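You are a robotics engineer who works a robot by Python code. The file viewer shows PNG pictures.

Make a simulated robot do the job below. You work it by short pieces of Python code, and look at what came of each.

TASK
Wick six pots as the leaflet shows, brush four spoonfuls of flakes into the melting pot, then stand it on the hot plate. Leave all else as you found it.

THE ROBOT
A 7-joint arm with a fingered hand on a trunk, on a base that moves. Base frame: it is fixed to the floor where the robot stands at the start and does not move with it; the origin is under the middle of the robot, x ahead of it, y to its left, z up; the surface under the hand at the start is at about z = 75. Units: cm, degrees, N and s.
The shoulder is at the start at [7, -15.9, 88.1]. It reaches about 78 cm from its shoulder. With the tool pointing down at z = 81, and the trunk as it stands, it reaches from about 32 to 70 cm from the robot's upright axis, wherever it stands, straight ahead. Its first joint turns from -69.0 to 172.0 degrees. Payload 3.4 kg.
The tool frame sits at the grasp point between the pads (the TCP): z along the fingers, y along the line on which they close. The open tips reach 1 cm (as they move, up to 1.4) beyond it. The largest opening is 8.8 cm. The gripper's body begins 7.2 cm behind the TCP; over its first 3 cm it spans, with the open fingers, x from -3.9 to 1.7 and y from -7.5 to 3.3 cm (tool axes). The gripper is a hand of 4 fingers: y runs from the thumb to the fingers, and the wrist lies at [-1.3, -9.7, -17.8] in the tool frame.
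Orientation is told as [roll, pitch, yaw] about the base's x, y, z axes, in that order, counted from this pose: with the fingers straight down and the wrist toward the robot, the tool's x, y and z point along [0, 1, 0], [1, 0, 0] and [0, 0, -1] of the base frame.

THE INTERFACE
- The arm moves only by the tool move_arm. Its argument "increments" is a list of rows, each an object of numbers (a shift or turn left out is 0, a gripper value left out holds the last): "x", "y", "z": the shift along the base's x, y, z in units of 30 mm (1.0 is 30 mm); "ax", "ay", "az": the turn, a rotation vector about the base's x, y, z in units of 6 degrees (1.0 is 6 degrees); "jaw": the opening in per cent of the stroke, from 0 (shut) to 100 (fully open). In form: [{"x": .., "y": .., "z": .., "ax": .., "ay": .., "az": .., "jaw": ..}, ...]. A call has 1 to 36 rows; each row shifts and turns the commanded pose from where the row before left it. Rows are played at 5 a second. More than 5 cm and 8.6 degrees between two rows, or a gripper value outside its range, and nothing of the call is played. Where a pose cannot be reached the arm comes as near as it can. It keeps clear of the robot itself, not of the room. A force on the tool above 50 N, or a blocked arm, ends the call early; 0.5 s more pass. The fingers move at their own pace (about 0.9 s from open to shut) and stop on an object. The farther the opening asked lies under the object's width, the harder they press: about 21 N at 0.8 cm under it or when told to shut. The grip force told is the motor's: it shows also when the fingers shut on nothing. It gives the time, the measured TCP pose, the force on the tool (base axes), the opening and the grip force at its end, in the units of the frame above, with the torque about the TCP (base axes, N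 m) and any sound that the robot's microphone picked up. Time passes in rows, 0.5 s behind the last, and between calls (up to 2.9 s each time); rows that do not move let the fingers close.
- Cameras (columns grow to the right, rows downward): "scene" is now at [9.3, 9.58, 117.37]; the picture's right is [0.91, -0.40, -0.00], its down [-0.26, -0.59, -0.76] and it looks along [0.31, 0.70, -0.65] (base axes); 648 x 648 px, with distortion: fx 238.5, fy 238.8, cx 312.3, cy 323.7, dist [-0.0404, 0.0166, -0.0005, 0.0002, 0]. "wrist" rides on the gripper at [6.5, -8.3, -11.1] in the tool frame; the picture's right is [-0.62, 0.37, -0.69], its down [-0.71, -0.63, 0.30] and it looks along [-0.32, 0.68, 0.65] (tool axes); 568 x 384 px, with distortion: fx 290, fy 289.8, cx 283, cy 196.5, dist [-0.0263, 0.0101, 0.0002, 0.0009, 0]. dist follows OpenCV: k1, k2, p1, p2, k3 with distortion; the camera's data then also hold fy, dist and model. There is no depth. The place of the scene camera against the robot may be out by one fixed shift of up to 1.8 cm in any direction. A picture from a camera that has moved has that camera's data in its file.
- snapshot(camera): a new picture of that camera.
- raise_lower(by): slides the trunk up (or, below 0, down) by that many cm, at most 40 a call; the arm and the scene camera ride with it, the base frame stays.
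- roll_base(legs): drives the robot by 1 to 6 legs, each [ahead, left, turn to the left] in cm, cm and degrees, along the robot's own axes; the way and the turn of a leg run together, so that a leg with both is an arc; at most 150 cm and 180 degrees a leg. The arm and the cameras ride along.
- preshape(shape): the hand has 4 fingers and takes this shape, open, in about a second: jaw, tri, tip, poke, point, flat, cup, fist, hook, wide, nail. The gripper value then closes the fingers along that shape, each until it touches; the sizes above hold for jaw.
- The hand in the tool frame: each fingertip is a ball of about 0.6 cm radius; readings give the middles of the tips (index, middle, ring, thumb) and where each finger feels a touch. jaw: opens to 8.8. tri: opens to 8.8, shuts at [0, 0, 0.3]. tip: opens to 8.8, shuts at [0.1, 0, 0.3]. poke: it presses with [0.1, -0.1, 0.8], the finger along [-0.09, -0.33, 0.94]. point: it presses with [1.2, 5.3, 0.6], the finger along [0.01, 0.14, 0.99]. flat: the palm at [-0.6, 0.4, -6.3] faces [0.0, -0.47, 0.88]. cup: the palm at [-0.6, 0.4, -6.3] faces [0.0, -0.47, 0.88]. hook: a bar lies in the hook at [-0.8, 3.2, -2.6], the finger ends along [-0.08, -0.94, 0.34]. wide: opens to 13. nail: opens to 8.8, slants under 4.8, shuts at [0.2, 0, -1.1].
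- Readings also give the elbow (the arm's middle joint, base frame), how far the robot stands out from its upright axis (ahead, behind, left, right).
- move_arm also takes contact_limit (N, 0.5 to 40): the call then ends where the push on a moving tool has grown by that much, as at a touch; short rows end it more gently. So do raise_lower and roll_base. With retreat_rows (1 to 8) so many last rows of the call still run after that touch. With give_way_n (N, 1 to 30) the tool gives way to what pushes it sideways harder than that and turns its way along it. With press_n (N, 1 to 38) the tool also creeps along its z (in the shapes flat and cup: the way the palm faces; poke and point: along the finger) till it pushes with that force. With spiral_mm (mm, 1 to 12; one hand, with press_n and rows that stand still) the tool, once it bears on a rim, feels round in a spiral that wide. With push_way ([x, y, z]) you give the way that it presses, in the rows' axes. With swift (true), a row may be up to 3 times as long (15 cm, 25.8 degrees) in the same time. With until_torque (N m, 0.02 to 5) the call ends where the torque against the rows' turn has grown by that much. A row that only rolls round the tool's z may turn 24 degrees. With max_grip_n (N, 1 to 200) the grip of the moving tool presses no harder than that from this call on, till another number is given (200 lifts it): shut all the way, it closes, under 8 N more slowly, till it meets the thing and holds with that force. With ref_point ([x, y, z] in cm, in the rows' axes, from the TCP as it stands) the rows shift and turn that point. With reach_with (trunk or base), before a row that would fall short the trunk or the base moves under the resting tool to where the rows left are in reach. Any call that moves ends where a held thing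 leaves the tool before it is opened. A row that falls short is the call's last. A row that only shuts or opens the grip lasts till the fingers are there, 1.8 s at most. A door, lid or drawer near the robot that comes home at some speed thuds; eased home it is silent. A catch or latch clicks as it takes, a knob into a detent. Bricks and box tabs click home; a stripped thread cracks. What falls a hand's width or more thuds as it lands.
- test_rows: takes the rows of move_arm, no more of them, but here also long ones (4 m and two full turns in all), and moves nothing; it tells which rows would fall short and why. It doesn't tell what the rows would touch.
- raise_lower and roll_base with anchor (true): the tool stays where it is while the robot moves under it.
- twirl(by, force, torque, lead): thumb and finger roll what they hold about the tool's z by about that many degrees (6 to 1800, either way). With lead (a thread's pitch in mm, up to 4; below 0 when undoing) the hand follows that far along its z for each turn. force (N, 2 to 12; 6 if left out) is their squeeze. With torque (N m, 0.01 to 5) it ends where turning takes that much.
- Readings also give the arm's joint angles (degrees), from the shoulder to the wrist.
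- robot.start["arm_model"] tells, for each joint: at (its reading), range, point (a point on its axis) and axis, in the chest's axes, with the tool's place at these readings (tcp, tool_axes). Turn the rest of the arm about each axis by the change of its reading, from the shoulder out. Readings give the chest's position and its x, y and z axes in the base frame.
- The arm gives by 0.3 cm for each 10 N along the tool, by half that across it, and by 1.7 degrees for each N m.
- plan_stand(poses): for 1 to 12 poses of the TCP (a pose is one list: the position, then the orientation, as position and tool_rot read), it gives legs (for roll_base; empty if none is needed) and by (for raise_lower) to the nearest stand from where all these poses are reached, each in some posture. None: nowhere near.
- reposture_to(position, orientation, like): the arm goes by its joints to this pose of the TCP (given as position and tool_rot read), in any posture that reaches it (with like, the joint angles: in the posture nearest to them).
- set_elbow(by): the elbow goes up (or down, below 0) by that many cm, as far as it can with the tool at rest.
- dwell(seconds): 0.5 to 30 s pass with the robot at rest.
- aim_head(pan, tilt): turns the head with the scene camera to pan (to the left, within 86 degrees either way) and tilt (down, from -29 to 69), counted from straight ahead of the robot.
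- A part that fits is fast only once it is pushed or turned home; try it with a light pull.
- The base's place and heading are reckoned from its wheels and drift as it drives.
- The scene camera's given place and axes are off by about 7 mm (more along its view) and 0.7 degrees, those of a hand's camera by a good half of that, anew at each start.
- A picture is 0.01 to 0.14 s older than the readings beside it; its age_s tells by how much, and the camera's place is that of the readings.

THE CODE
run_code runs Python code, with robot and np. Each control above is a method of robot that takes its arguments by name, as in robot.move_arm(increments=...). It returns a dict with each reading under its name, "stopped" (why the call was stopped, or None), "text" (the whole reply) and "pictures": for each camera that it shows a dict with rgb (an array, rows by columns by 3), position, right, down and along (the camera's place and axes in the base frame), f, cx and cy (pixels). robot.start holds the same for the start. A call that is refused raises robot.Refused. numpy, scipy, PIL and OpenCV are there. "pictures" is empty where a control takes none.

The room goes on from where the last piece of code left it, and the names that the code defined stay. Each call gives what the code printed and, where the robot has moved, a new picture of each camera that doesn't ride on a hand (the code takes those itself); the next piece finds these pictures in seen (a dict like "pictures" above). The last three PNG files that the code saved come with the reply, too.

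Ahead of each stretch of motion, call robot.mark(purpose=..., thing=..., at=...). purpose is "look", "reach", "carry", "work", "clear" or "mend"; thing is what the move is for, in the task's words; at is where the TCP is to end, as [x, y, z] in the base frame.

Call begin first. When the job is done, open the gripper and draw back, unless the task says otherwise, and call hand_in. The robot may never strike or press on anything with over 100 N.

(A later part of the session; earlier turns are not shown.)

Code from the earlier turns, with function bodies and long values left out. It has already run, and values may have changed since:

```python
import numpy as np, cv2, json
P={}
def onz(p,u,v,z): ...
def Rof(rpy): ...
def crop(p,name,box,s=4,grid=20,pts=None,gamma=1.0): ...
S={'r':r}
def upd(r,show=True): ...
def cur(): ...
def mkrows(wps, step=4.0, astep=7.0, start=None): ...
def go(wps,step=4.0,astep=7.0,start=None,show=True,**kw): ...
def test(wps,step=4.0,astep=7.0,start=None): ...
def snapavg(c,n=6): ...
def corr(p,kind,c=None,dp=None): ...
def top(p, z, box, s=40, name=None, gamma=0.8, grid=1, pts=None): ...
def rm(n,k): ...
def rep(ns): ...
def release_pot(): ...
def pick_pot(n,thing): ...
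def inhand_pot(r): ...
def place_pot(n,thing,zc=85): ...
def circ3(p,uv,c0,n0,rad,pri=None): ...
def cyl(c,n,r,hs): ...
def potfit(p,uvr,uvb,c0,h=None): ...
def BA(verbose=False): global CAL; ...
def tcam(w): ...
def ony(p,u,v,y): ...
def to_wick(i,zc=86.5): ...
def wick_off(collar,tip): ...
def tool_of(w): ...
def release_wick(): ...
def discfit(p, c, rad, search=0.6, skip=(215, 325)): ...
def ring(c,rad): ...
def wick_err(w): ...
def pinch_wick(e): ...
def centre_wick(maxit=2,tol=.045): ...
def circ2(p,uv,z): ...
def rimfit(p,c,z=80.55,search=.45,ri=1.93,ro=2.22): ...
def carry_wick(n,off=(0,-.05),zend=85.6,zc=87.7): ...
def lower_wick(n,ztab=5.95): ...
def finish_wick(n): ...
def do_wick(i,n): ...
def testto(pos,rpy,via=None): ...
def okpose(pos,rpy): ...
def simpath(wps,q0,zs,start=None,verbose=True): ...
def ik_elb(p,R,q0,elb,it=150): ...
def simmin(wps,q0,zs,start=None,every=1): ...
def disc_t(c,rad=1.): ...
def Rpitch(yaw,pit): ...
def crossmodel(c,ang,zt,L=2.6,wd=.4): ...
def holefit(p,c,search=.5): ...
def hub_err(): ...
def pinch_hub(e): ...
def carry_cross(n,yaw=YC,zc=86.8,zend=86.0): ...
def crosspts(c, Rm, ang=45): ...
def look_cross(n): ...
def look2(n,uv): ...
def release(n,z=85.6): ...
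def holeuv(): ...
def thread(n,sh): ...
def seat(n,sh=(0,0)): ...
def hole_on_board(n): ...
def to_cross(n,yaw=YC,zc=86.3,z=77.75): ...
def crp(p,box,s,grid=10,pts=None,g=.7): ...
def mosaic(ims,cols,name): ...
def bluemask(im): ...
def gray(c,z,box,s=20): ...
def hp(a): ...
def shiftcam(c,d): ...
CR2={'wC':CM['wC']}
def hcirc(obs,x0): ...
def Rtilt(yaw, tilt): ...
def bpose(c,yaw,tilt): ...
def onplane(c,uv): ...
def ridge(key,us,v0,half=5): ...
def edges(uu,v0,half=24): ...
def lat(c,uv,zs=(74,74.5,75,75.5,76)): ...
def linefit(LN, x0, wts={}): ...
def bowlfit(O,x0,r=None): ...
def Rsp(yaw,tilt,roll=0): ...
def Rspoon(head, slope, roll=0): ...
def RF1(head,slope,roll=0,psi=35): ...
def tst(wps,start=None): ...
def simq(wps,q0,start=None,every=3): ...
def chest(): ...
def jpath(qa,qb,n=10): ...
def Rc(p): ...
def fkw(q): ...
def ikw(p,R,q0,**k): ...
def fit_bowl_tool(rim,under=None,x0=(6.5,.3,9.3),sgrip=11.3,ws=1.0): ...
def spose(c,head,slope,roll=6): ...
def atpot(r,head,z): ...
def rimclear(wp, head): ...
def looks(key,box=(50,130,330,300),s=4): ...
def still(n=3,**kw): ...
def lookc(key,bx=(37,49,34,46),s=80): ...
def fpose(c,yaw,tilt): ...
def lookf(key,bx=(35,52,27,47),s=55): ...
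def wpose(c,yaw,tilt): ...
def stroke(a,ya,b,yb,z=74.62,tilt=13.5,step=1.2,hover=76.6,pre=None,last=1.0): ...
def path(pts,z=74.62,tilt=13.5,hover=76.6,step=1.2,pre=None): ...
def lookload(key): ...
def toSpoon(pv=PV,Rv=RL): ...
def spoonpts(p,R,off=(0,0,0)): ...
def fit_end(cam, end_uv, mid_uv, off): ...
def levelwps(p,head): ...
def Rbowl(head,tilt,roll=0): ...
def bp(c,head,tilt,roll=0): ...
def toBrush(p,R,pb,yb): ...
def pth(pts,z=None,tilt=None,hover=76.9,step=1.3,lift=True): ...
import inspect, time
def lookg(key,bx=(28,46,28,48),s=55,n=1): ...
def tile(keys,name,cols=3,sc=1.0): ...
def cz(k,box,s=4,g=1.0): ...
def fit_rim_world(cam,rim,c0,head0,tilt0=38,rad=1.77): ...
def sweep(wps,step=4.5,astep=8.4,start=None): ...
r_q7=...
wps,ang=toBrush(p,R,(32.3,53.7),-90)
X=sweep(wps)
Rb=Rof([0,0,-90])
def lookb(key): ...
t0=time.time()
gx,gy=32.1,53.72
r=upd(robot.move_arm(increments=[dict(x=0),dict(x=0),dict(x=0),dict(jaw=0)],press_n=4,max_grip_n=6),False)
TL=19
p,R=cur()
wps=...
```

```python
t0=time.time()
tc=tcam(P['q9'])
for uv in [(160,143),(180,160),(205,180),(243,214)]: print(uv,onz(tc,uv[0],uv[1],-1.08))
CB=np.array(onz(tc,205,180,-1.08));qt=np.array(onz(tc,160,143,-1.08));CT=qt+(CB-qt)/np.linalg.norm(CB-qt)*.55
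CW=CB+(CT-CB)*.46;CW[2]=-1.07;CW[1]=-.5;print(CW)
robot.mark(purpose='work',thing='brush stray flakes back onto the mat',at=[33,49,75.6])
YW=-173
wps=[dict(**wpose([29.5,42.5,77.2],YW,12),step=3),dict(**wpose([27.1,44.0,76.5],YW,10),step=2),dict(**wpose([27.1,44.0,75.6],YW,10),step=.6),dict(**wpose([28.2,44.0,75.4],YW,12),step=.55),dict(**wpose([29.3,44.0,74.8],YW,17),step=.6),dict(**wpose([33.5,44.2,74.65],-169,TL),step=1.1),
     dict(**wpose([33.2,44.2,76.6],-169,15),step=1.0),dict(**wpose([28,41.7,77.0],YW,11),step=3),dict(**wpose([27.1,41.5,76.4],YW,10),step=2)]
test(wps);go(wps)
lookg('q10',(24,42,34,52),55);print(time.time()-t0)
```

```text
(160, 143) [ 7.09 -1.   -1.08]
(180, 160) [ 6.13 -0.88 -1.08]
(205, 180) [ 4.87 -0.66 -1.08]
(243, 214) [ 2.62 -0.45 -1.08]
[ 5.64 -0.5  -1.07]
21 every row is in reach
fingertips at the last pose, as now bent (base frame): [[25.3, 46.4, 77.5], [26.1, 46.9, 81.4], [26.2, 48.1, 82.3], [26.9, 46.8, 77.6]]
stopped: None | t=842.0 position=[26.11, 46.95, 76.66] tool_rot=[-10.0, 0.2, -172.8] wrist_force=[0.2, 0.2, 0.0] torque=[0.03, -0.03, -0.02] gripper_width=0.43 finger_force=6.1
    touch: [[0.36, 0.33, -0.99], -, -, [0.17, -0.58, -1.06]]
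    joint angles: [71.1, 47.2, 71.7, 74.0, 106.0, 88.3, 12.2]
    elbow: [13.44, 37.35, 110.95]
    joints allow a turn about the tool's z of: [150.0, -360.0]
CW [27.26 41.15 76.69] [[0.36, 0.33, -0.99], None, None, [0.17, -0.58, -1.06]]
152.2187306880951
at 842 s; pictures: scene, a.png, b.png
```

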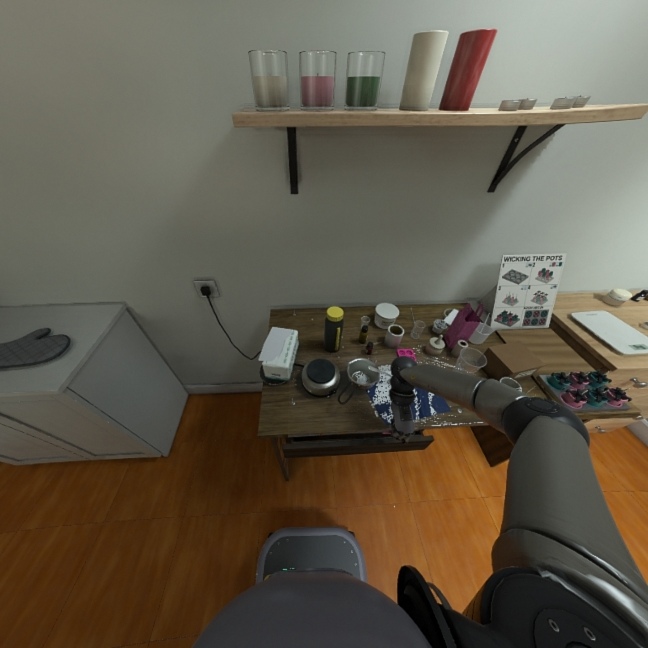

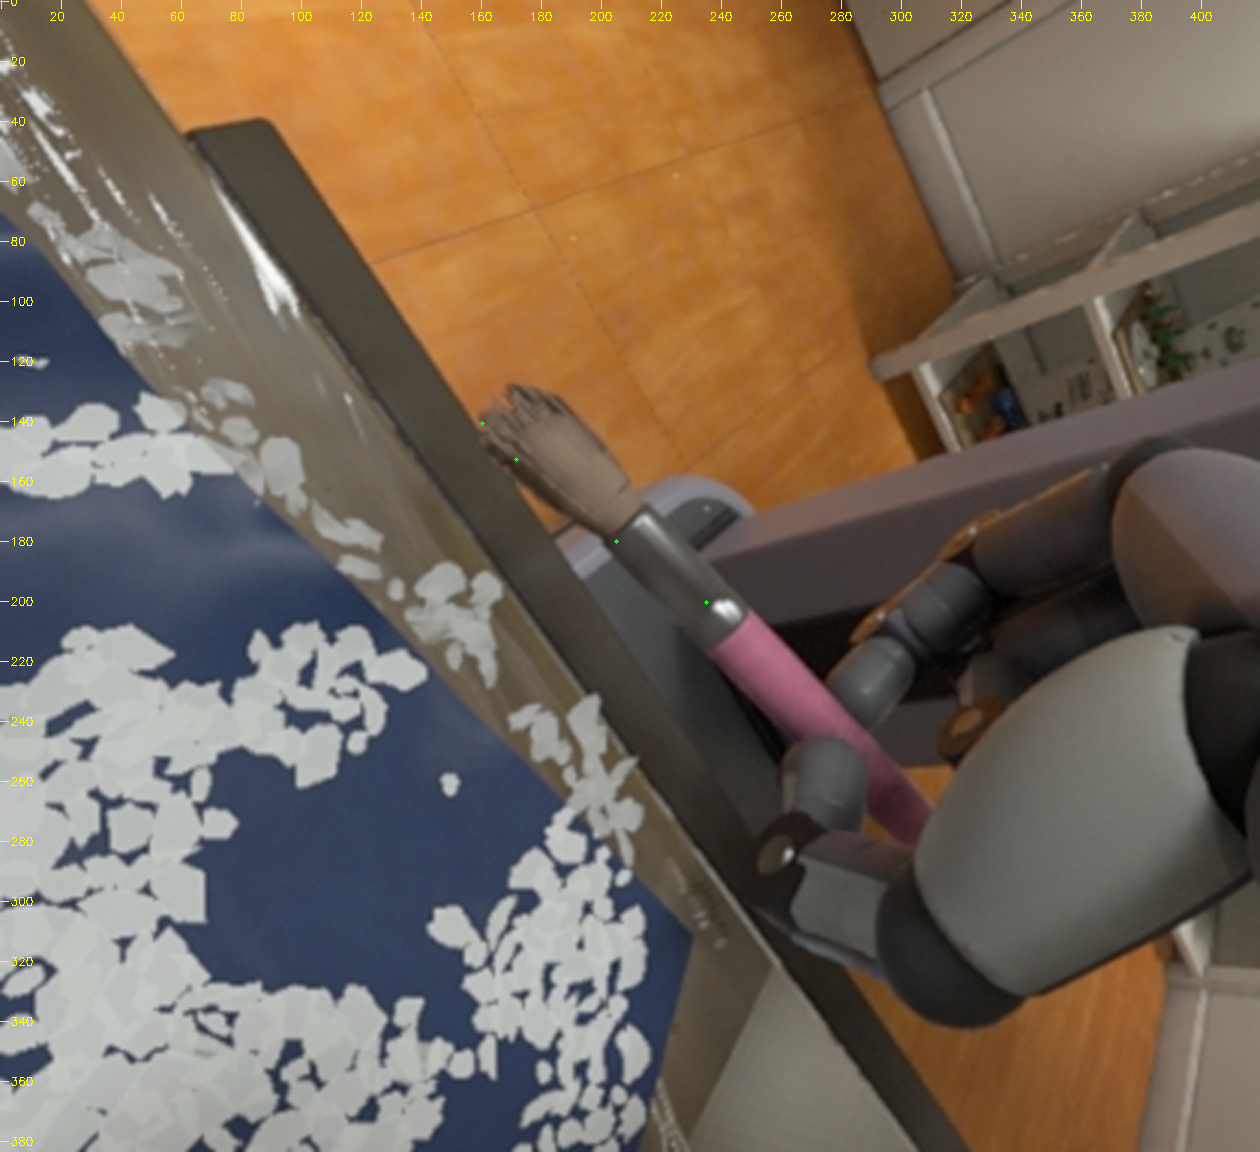

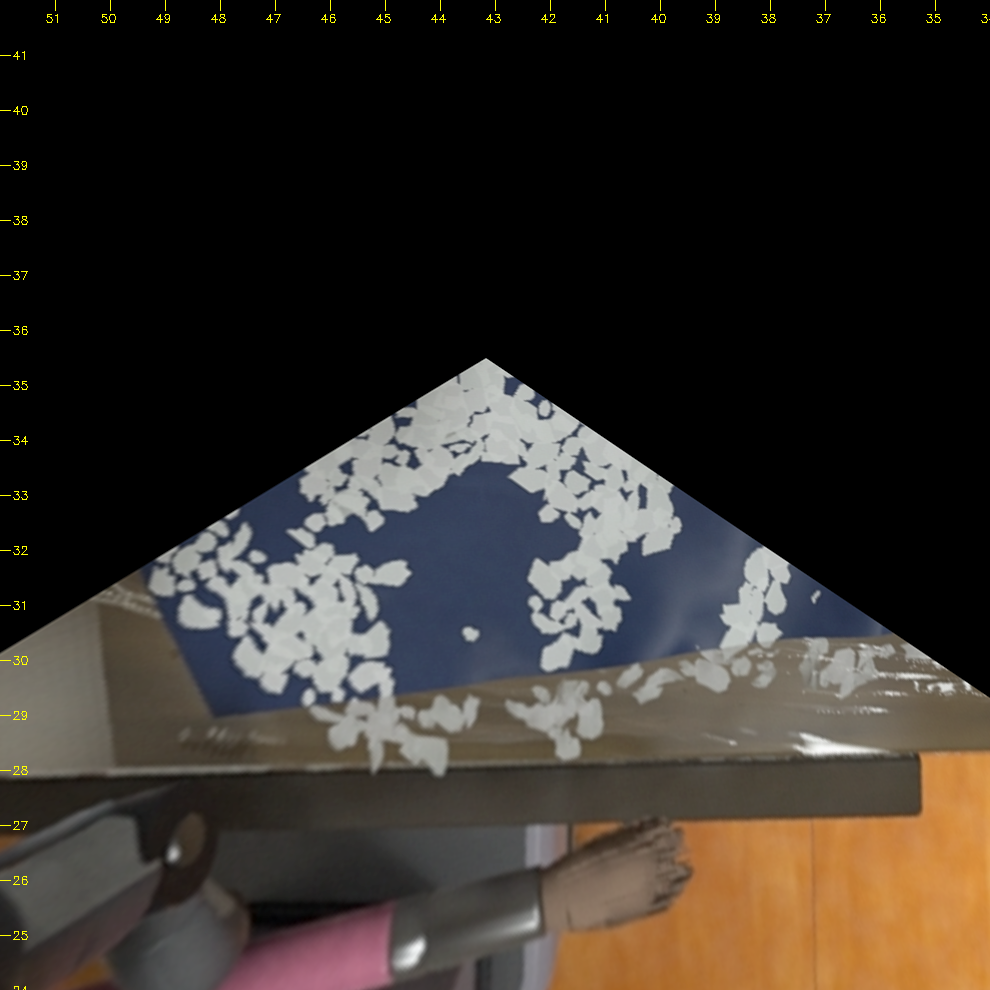

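```python
t0=time.time()
def edge(y,x1,y1):
    return [dict(**wpose([27.1,y,75.7],YW,9),step=.8),dict(**wpose([27.6,y,75.5],YW,9),step=.5),dict(**wpose([28.05,y,75.3],YW,11),step=.5),dict(**wpose([28.6,y,74.85],YW,15),step=.7),dict(**wpose([29.4,y,74.55],YW,18),step=.9),dict(**wpose([x1,y1,74.55],-170,TL),step=1.2)]
wps=[dict(**wpose([27.1,44.8,76.5],YW,9),step=2)]+edge(44.8,32.6,45.0)+[dict(**wpose([32.3,45,76.6],-170,15),step=1.1),dict(**wpose([28,42.1,77.0],YW,11),step=3),dict(**wpose([27.1,41.8,76.4],YW,9),step=2)]+edge(41.8,33,41.2)
test(wps);go(wps)
lookg('q11',(26,44,34,52),55);print(time.time()-t0)
```

```text
25 every row is in reach
fingertips at the last pose, as now bent (base frame): [[30.8, 46.0, 76.1], [31.7, 45.8, 80.0], [31.7, 47.0, 81.1], [32.5, 46.4, 76.1]]
stopped: None | t=850.3 position=[31.3, 46.76, 75.2] tool_rot=[-18.9, -0.4, -170.1] wrist_force=[-0.5, -0.1, 0.1] torque=[-0.04, -0.01, 0.0] gripper_width=0.34 finger_force=6.5
    touch: [[0.31, 0.27, -0.94], -, -, [0.05, -0.58, -0.77]]
    joint angles: [65.8, 31.4, 75.8, 39.6, 111.0, 96.2, -12.0]
    elbow: [17.03, 43.57, 107.97]
    joints allow a turn about the tool's z of: [20.0, -290.0]
CW [32.85 41.05 74.33] [[0.31, 0.27, -0.94], None, None, [0.05, -0.58, -0.77]]
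146.6068196296692
at 851 s; pictures: scene, a.png, b.png
```

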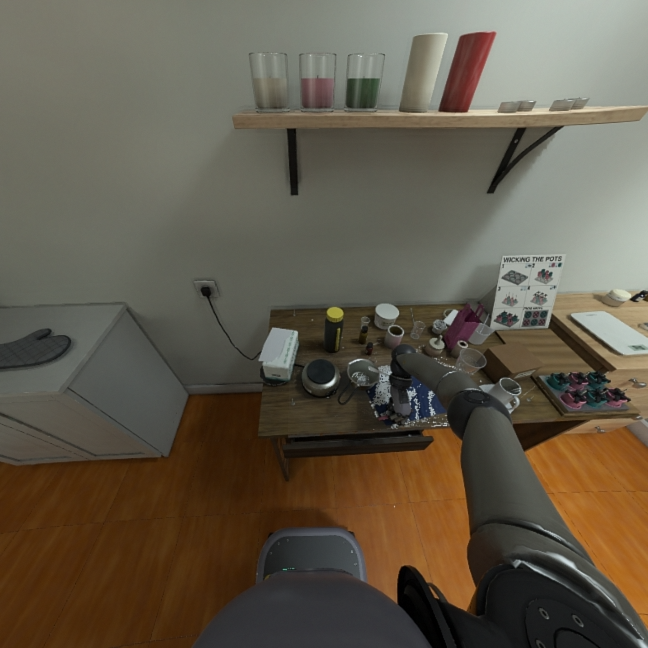

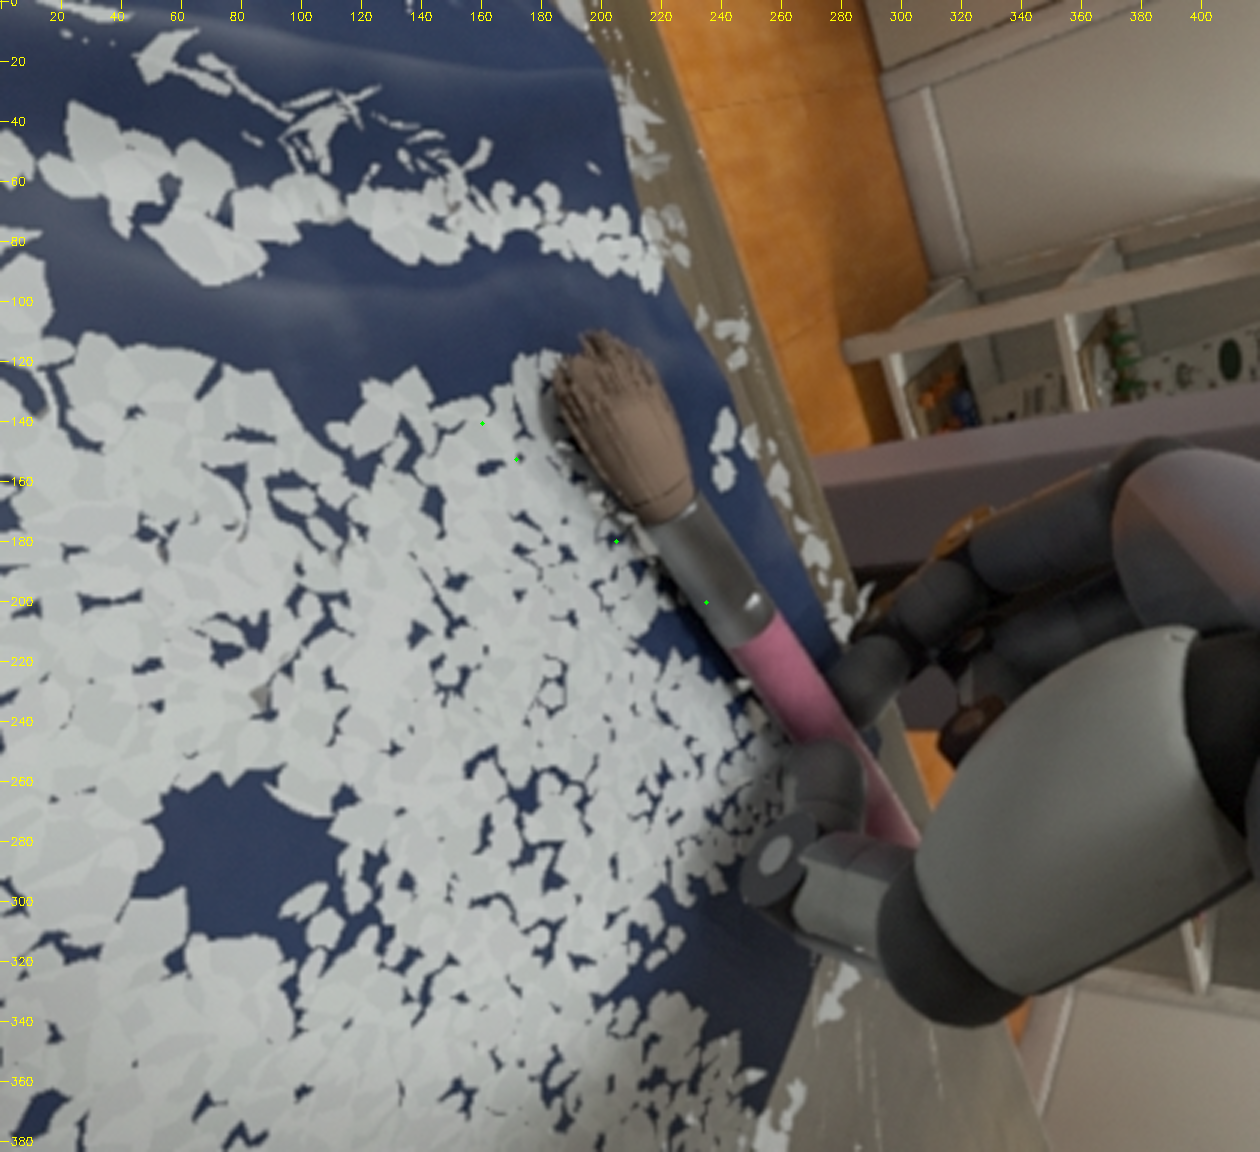

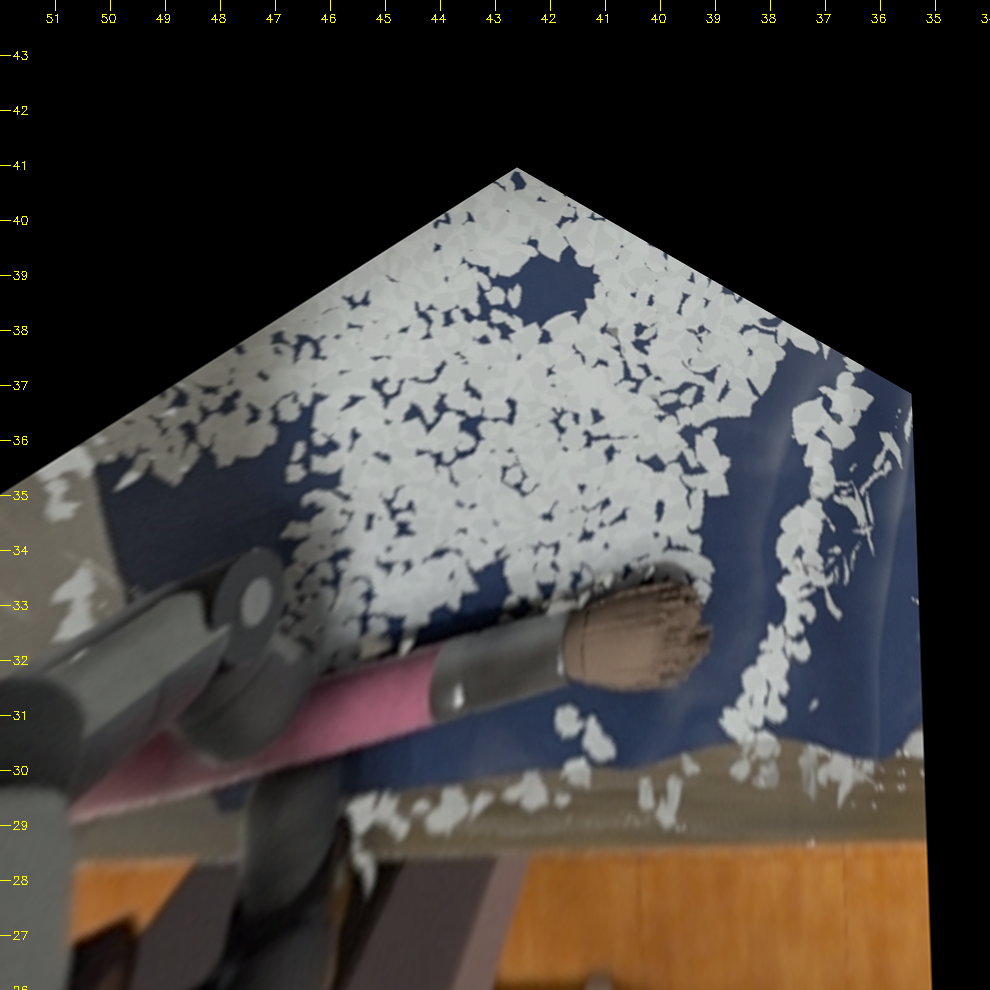

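```python
t0=time.time()
robot.mark(purpose='work',thing='brush flakes into the spoon',at=[38.7,41.2,75.5])
z=74.72
wps=[dict(**wpose([36.5,39.8,z],-167,TL),step=1.3),dict(**wpose([39.8,38.5,z],-160,TL),step=1.3),dict(**wpose([42.0,38.2,z],-143,TL),step=1.1,astep=6),dict(**wpose([43.5,39.0,z],-120,TL),step=.8,astep=6),dict(**wpose([44.1,40.15,z],-104,TL),step=.5,astep=6)]
test(wps);go(wps)
lookg('q12',(33,51,30,48),55);print(time.time()-t0)
```

```text
16 would fall short: row 3, 4, 5, 6, 7, 9 (row 3: the arm is stretched; short by 1.5 cm and 1.0 degrees; the last pose is in reach with the trunk moved by -15.0 cm; with reach_with the robot looks for a place from which the rows are in reach)
fingertips at the last pose, as now bent (base frame): [[39.0, 40.2, 76.4], [39.4, 40.9, 80.4], [38.4, 41.4, 81.4], [39.2, 41.8, 76.5]]
stopped: None | t=851.9 position=[33.41, 45.75, 75.68] tool_rot=[-19.5, 0.4, -168.1] wrist_force=[-0.7, -0.1, -0.8] torque=[0.0, 0.01, -0.02] gripper_width=0.32 finger_force=5.8
    touch: [[0.3, 0.19, -0.86], -, -, [0.17, -0.43, -0.87]]
    joint angles: [64.1, 18.7, 75.3, 13.4, 110.1, 101.5, -26.5]
    elbow: [18.19, 49.46, 106.47]
    out of reach, approached as far as the arm can: row 3 (row 3: the arm is stretched; short by 1.1 cm and 1.0 degrees)
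    joints allow a turn about the tool's z of: [0.0, -260.0]
CW [35.22 40.18 74.73] [[0.3, 0.19, -0.86], None, None, [0.17, -0.43, -0.87]]
102.15039277076721
at 852 s; pictures: scene, a.png, b.png
```

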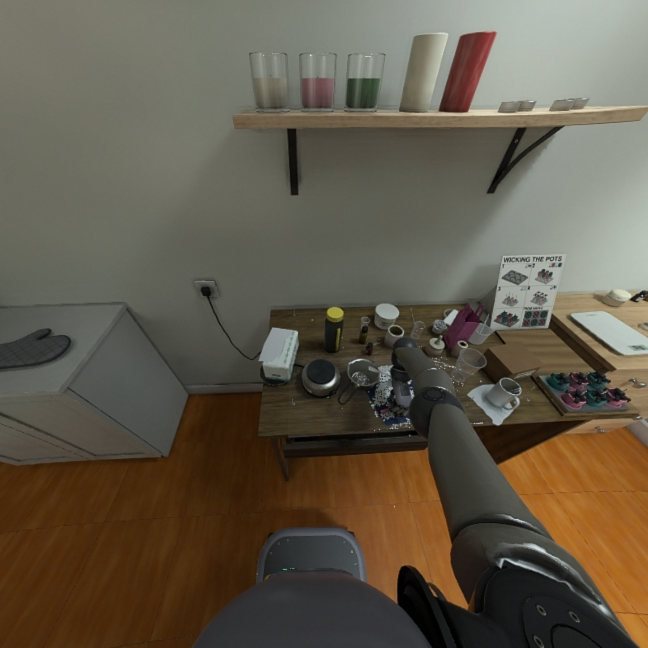

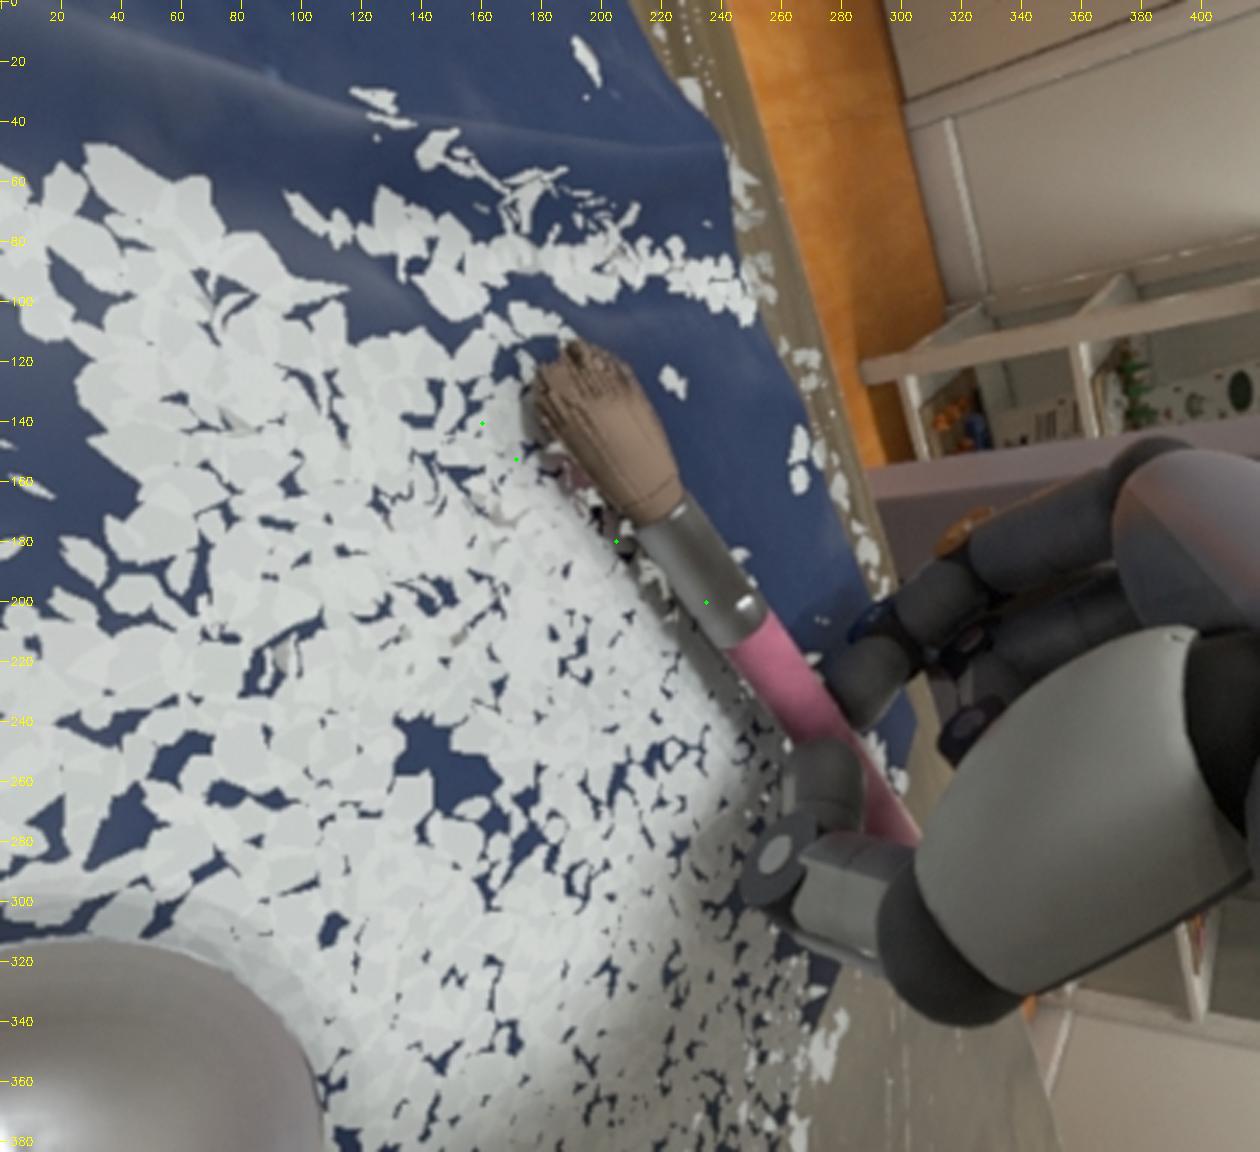

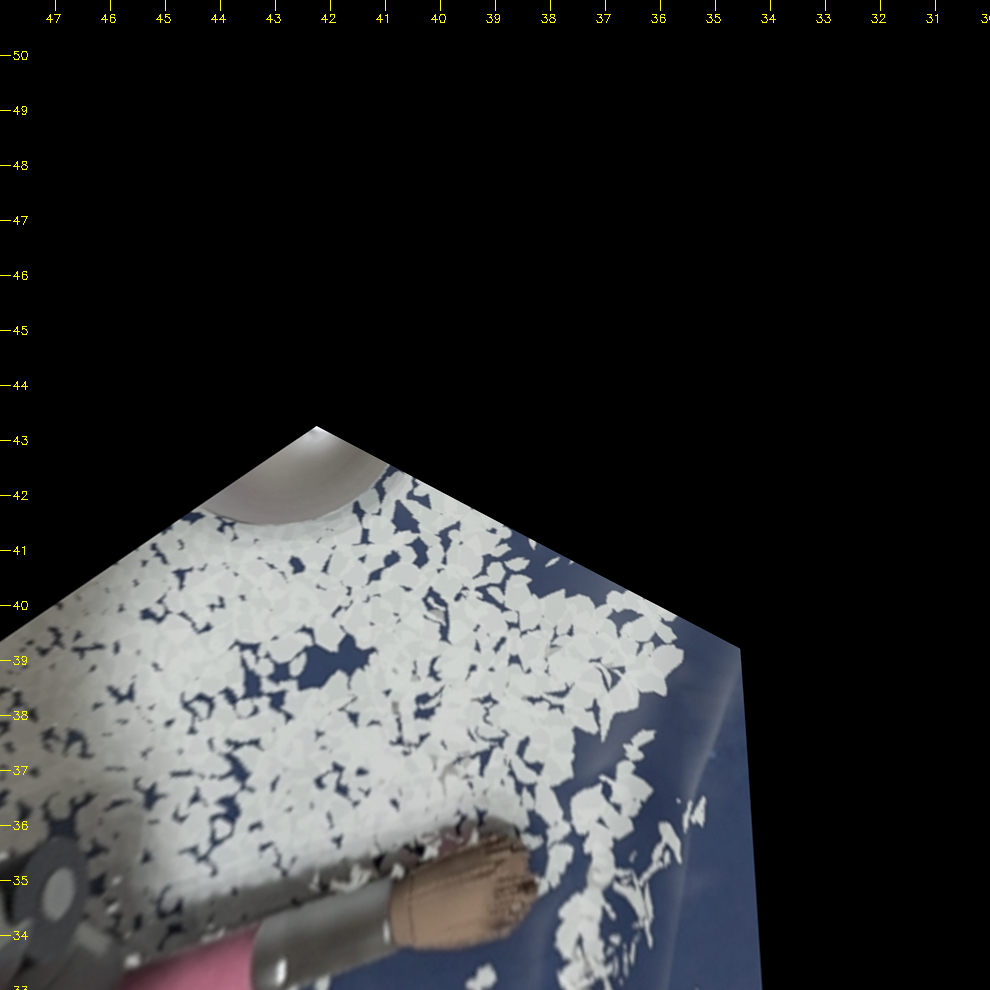

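```python
def S3(dz=0,z=74.65):
    z=z+dz
    return [dict(**wpose([36.6,39.7,z],-167,TL),step=1.3),dict(**wpose([39.8,38.5,z],-160,TL),step=1.3),dict(**wpose([42.0,38.2,z],-143,TL),step=1.1,astep=6),dict(**wpose([43.5,39.0,z],-120,TL),step=.8,astep=6),dict(**wpose([44.1,40.15,z],-104,TL),step=.5,astep=6)]
p,R=cur()
for dz in (4,6,8,10):
    t=robot.test_rows(increments=mkrows([dict(p=p+[0,0,dz],R=R)]+S3(dz)));print(dz,t['text'][:150])
```

```text
4 would fall short: row 4, 5, 6, 8 (row 4: the arm is stretched; short by 0.7 cm and 2.0 degrees; another posture of the arm reaches the last pose; with
6 would fall short: row 6, 7 (row 6: the arm is stretched; short by 0.8 cm and 2.0 degrees; another posture of the arm reaches the last pose; with reach
8 would fall short: row 7 (row 7: the arm is stretched; short by 1.1 cm and 2.0 degrees; another posture of the arm reaches the last pose; with reach_wi
10 would fall short: row 8 (row 8: the arm is stretched; short by 0.3 cm and 1.0 degrees; another posture of the arm reaches the last pose; with reach_wi
at 856 s; pictures: scene
```

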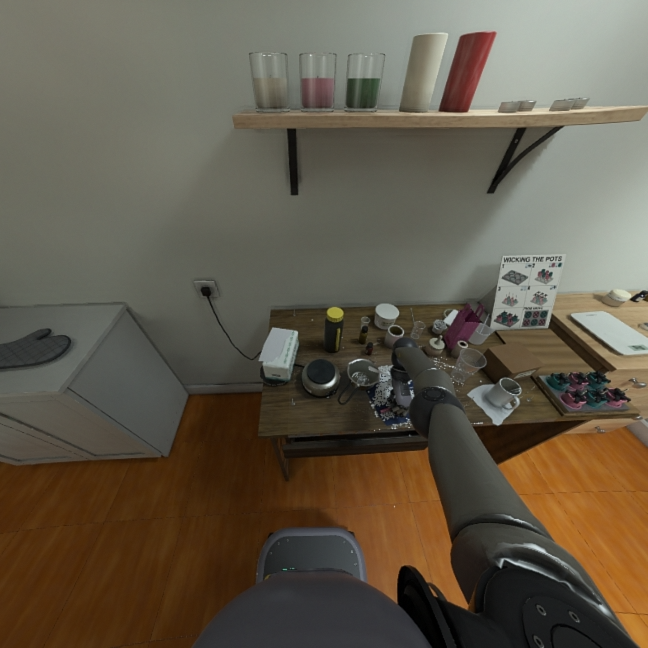

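```python
t0=time.time()
r=upd(robot.raise_lower(by=-12,anchor=True),True)
wps=S3(0,74.65)
t=test(wps)
if 'every row' in t['text']:
    go(wps)
    lookg('q13',(33,51,30,48),55)
print(time.time()-t0)
```

```text
stopped: None | t=861.1 position=[33.48, 45.76, 75.7] tool_rot=[-19.4, 0.4, -168.1] wrist_force=[-0.2, 0.4, -1.1] torque=[0.0, -0.01, 0.03] gripper_width=0.25 finger_force=6.1
    touch: [[0.29, 0.35, -0.85], -, -, [0.24, -0.58, -0.81]]
    joint angles: [80.3, 41.6, 78.1, 56.8, 111.5, 107.5, -4.5]
    elbow: [16.14, 39.53, 102.52]
15 every row is in reach
fingertips at the last pose, as now bent (base frame): [[39.0, 40.3, 76.2], [39.4, 41.0, 80.2], [38.4, 41.5, 81.2], [39.4, 41.9, 76.3]]
stopped: None | t=864.9 position=[38.48, 41.04, 75.34] tool_rot=[-18.9, -0.1, -104.1] wrist_force=[-0.1, 0.6, 0.0] torque=[0.04, -0.01, -0.04] gripper_width=0.31 finger_force=6.0
    touch: [[0.29, 0.29, -0.83], -, -, [0.18, -0.66, -0.7]]
    joint angles: [87.3, 31.4, 61.7, 54.6, 84.6, 99.9, -60.0]
    elbow: [18.92, 43.28, 104.1]
    joints allow a turn about the tool's z of: [20.0, -110.0]
CW [44.24 40.2  74.5 ] [[0.29, 0.29, -0.83], None, None, [0.18, -0.66, -0.7]]
375.4076373577118
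at 865 s; pictures: scene, a.png, b.png
```

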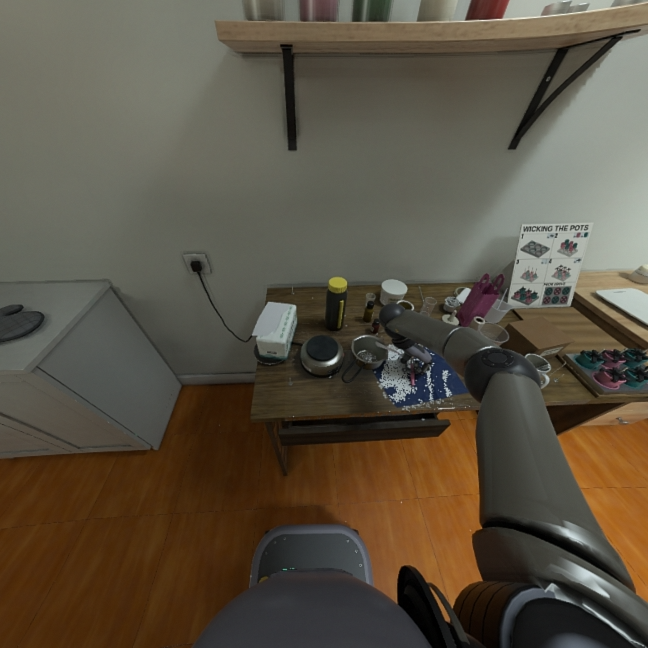

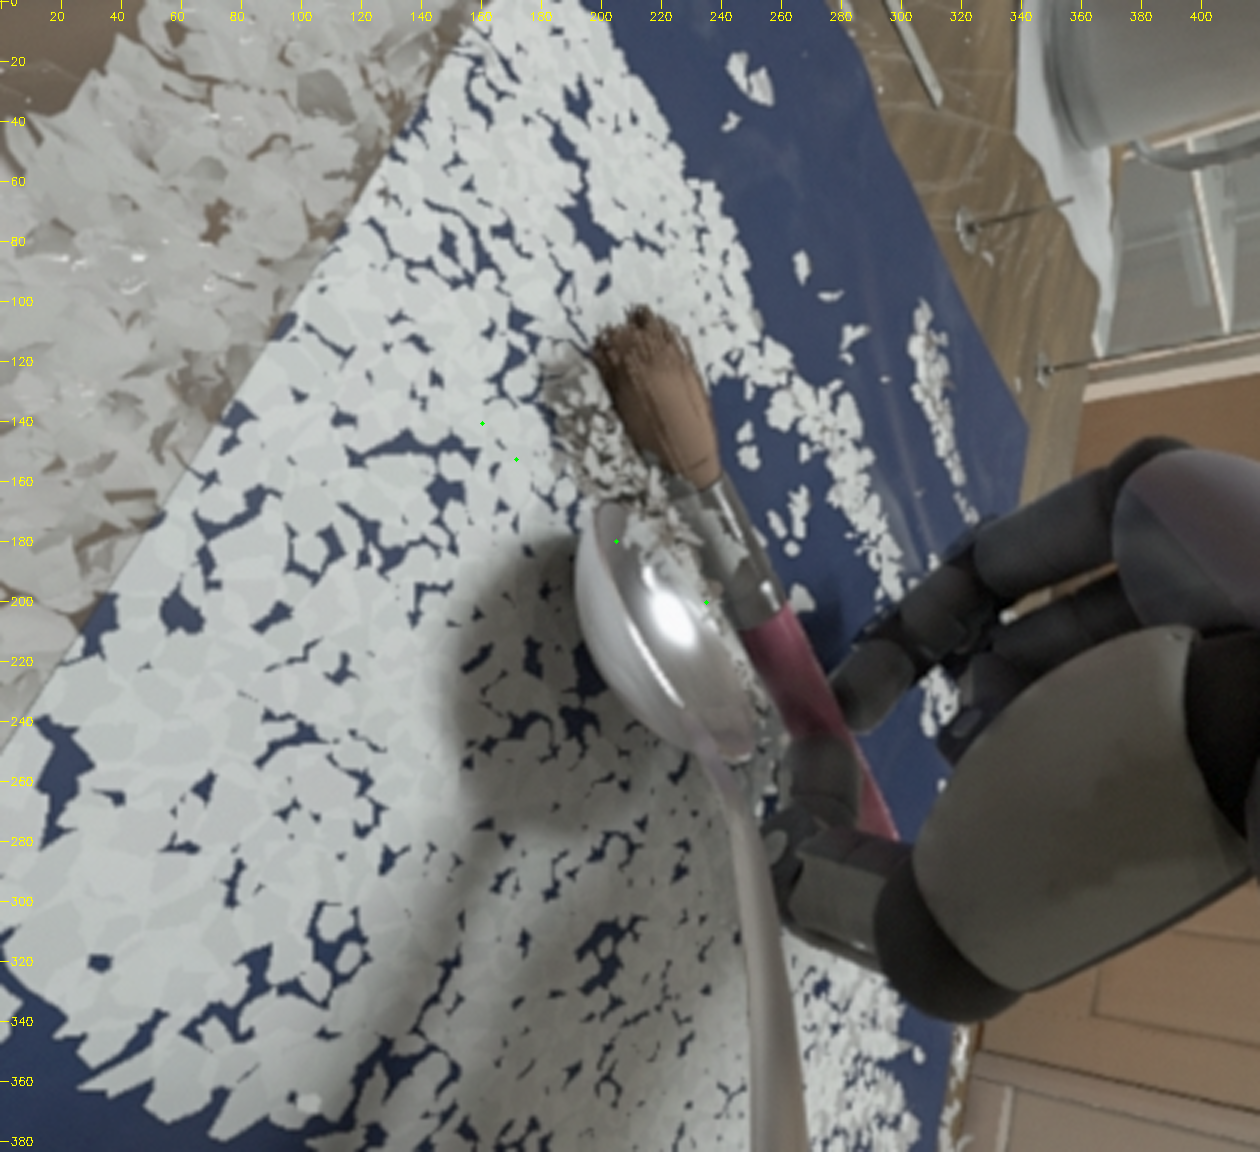

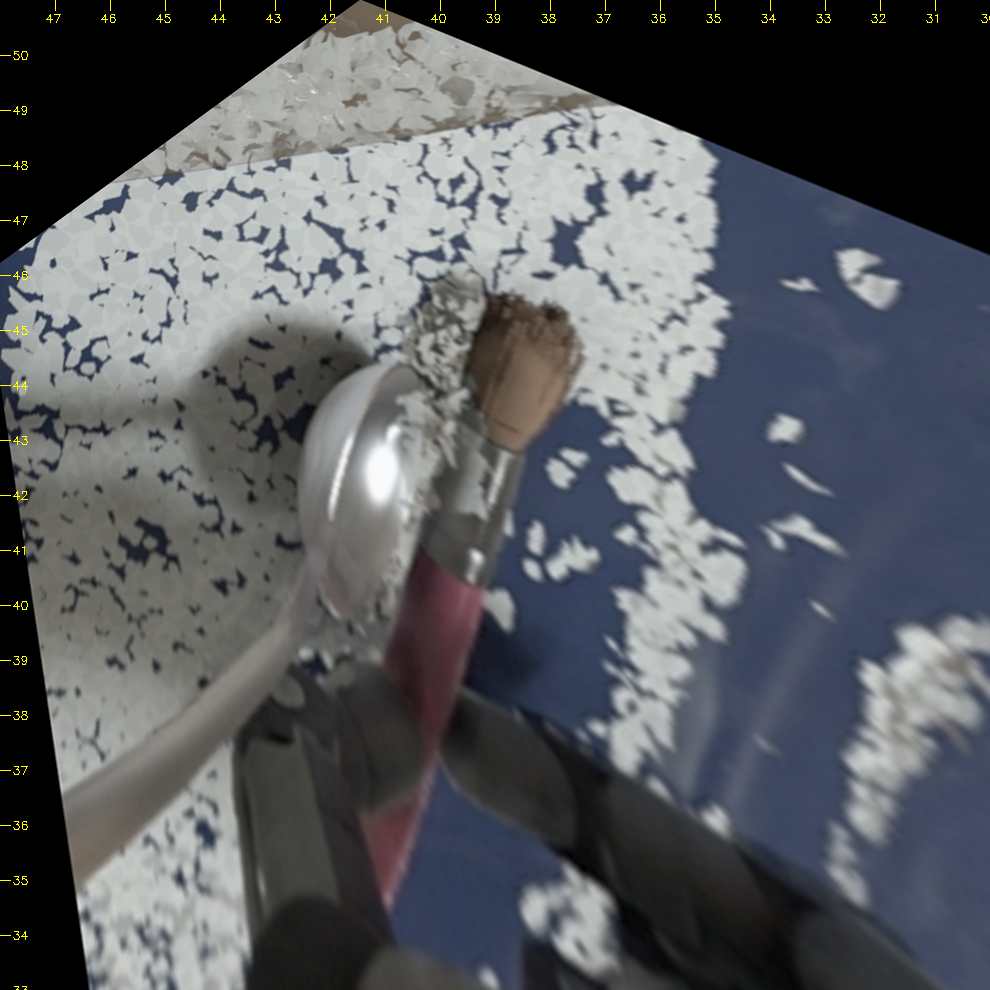

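```python
t0=time.time()
z=74.68
wps=[dict(**wpose([44.1,40.6,z],-92,TL),step=.5,astep=6),dict(**wpose([43.7,41.0,z],-80,TL),step=.4,astep=6)]
go(wps)
lookg('q14',(36,50,33,47),70);print(time.time()-t0)
```

```text
stopped: None | t=869.9 position=[38.27, 39.51, 75.59] tool_rot=[-18.9, 0.2, -79.7] wrist_force=[-0.6, -0.1, -0.1] torque=[-0.04, -0.04, -0.02] gripper_width=0.31 finger_force=5.9
    touch: [[0.31, 0.28, -0.77], -, -, [0.21, -0.61, -0.7]]
    joint angles: [93.1, 39.5, 56.5, 73.7, 73.3, 90.8, -69.9]
    elbow: [17.2, 39.52, 106.66]
    joints allow a turn about the tool's z of: [40.0, -90.0]
CW [43.75 40.95 74.7 ] [[0.31, 0.28, -0.77], None, None, [0.21, -0.61, -0.7]]
121.6093258857727
at 870 s; pictures: scene, a.png, b.png
```

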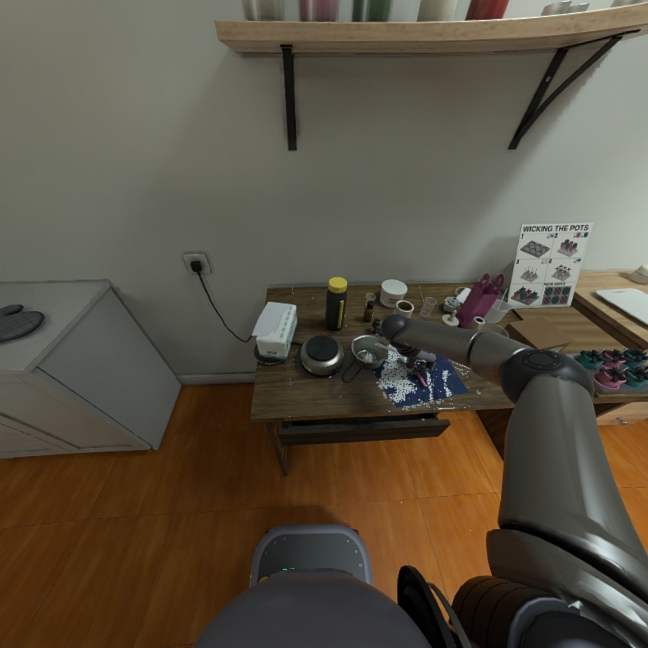

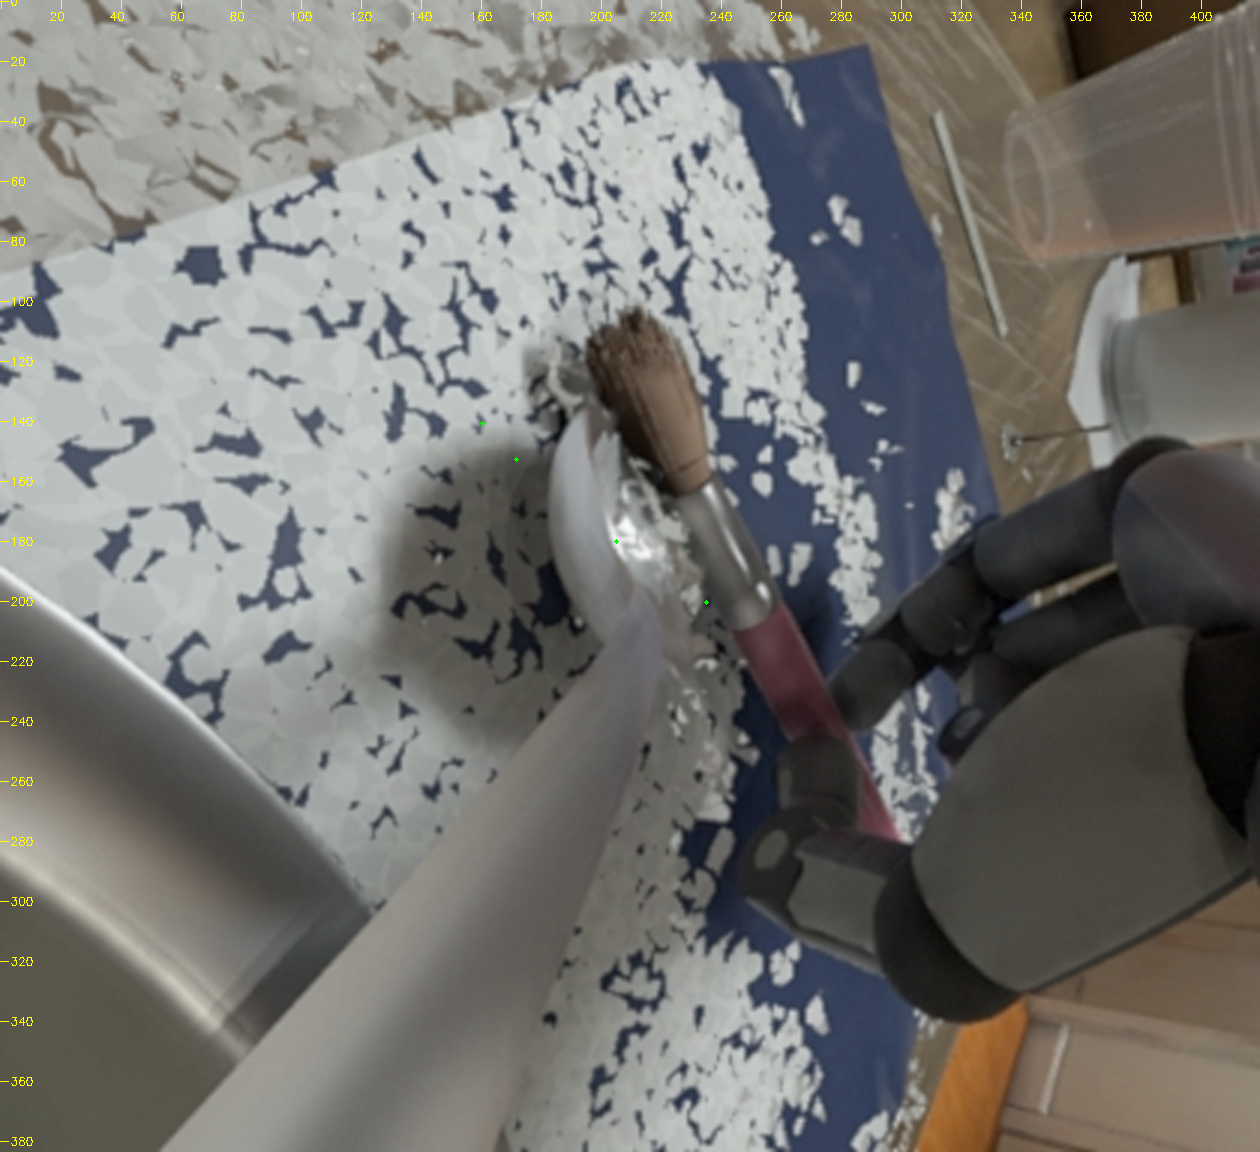

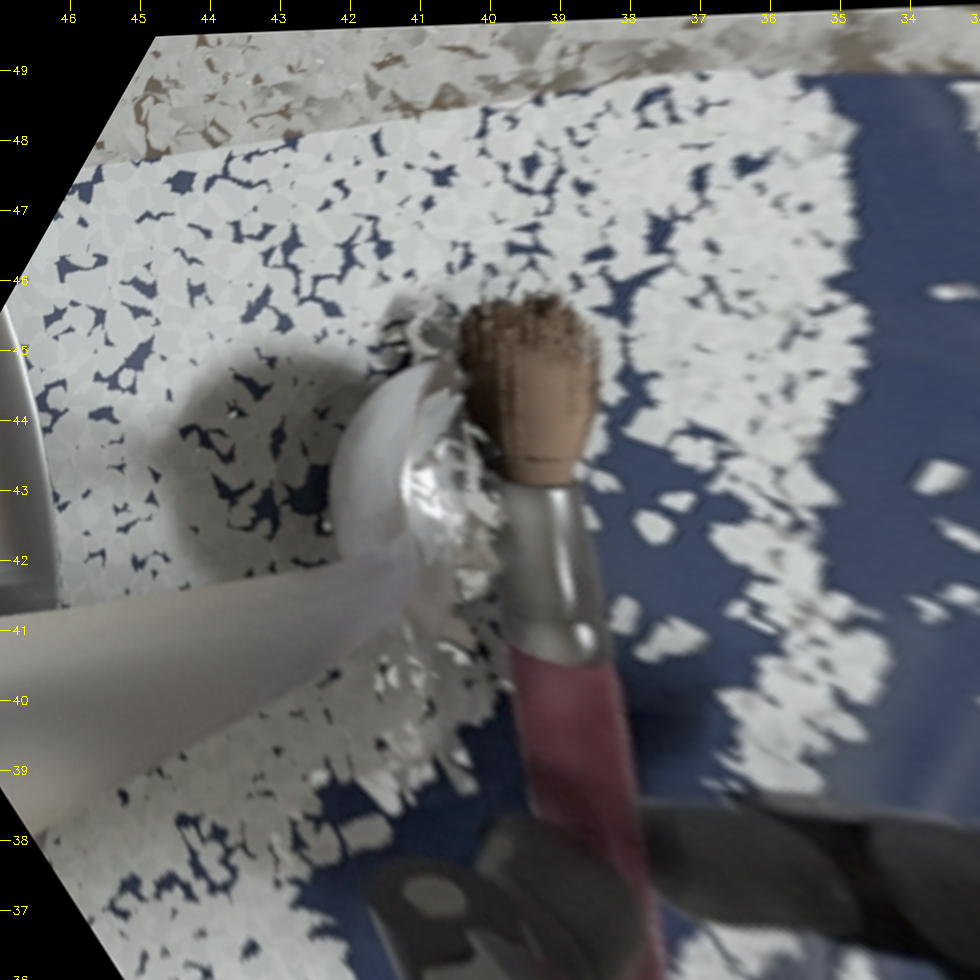

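```python
def tuft(w,z=75.75,dbg=None):
    a=cv2.GaussianBlur(w['rgb'],(3,3),0).astype(float);R_,G_,B_=a[...,0],a[...,1],a[...,2]
    m=((R_>1.13*G_)&(G_>1.08*B_)&(R_>35)).astype(np.uint8);k=np.zeros_like(m)
    cv2.fillPoly(k,[np.array([(135,150),(160,95),(225,80),(255,150),(205,190)])],1);m*=k
    m=cv2.morphologyEx(m,cv2.MORPH_OPEN,np.ones((5,5),np.uint8))
    n,lab,st,ce=cv2.connectedComponentsWithStats(m)
    if n<2: return None
    i=1+np.argmax(st[1:,4]);c=np.array(onz(corr(w,'w'),ce[i][0],ce[i][1],z));pt,Rt=tool_of(w)
    return c,Rt.T@(c-pt),ce[i],st[i,4]
for k in ('q13','q14','q12','f4','f6','f8'): print(k,tuft(P[k]))
crop(P['q14'],'a.png',(160,110,260,250),8,10,None,1.2);crop(P['q13'],'b.png',(170,140,270,280),8,10,None,1.2);
```

```text
q13 (array([44.66, 39.07, 75.75]), array([ 5.88,  0.49, -2.47]), array([221.01, 132.93]), np.int32(1226))
q14 (array([44.6 , 39.95, 75.75]), array([ 5.93,  0.63, -2.28]), array([219.47, 132.6 ]), np.int32(1090))
q12 (array([35.37, 39.42, 75.75]), array([ 6.04, -0.49, -2.29]), array([202.39, 144.19]), np.int32(1694))
f4 (array([44.83, 39.91, 75.75]), array([ 6.46, -0.34, -2.47]), array([199.09, 131.52]), np.int32(1381))
f6 (array([43.73, 39.83, 75.75]), array([ 6.47, -0.15, -2.35]), array([200.31, 130.47]), np.int32(1282))
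f8 (array([44.15, 40.03, 75.75]), array([ 6.49, -0.2 , -2.33]), array([198.86, 130.8 ]), np.int32(1288))
at 870 s; pictures: a.png, b.png
```

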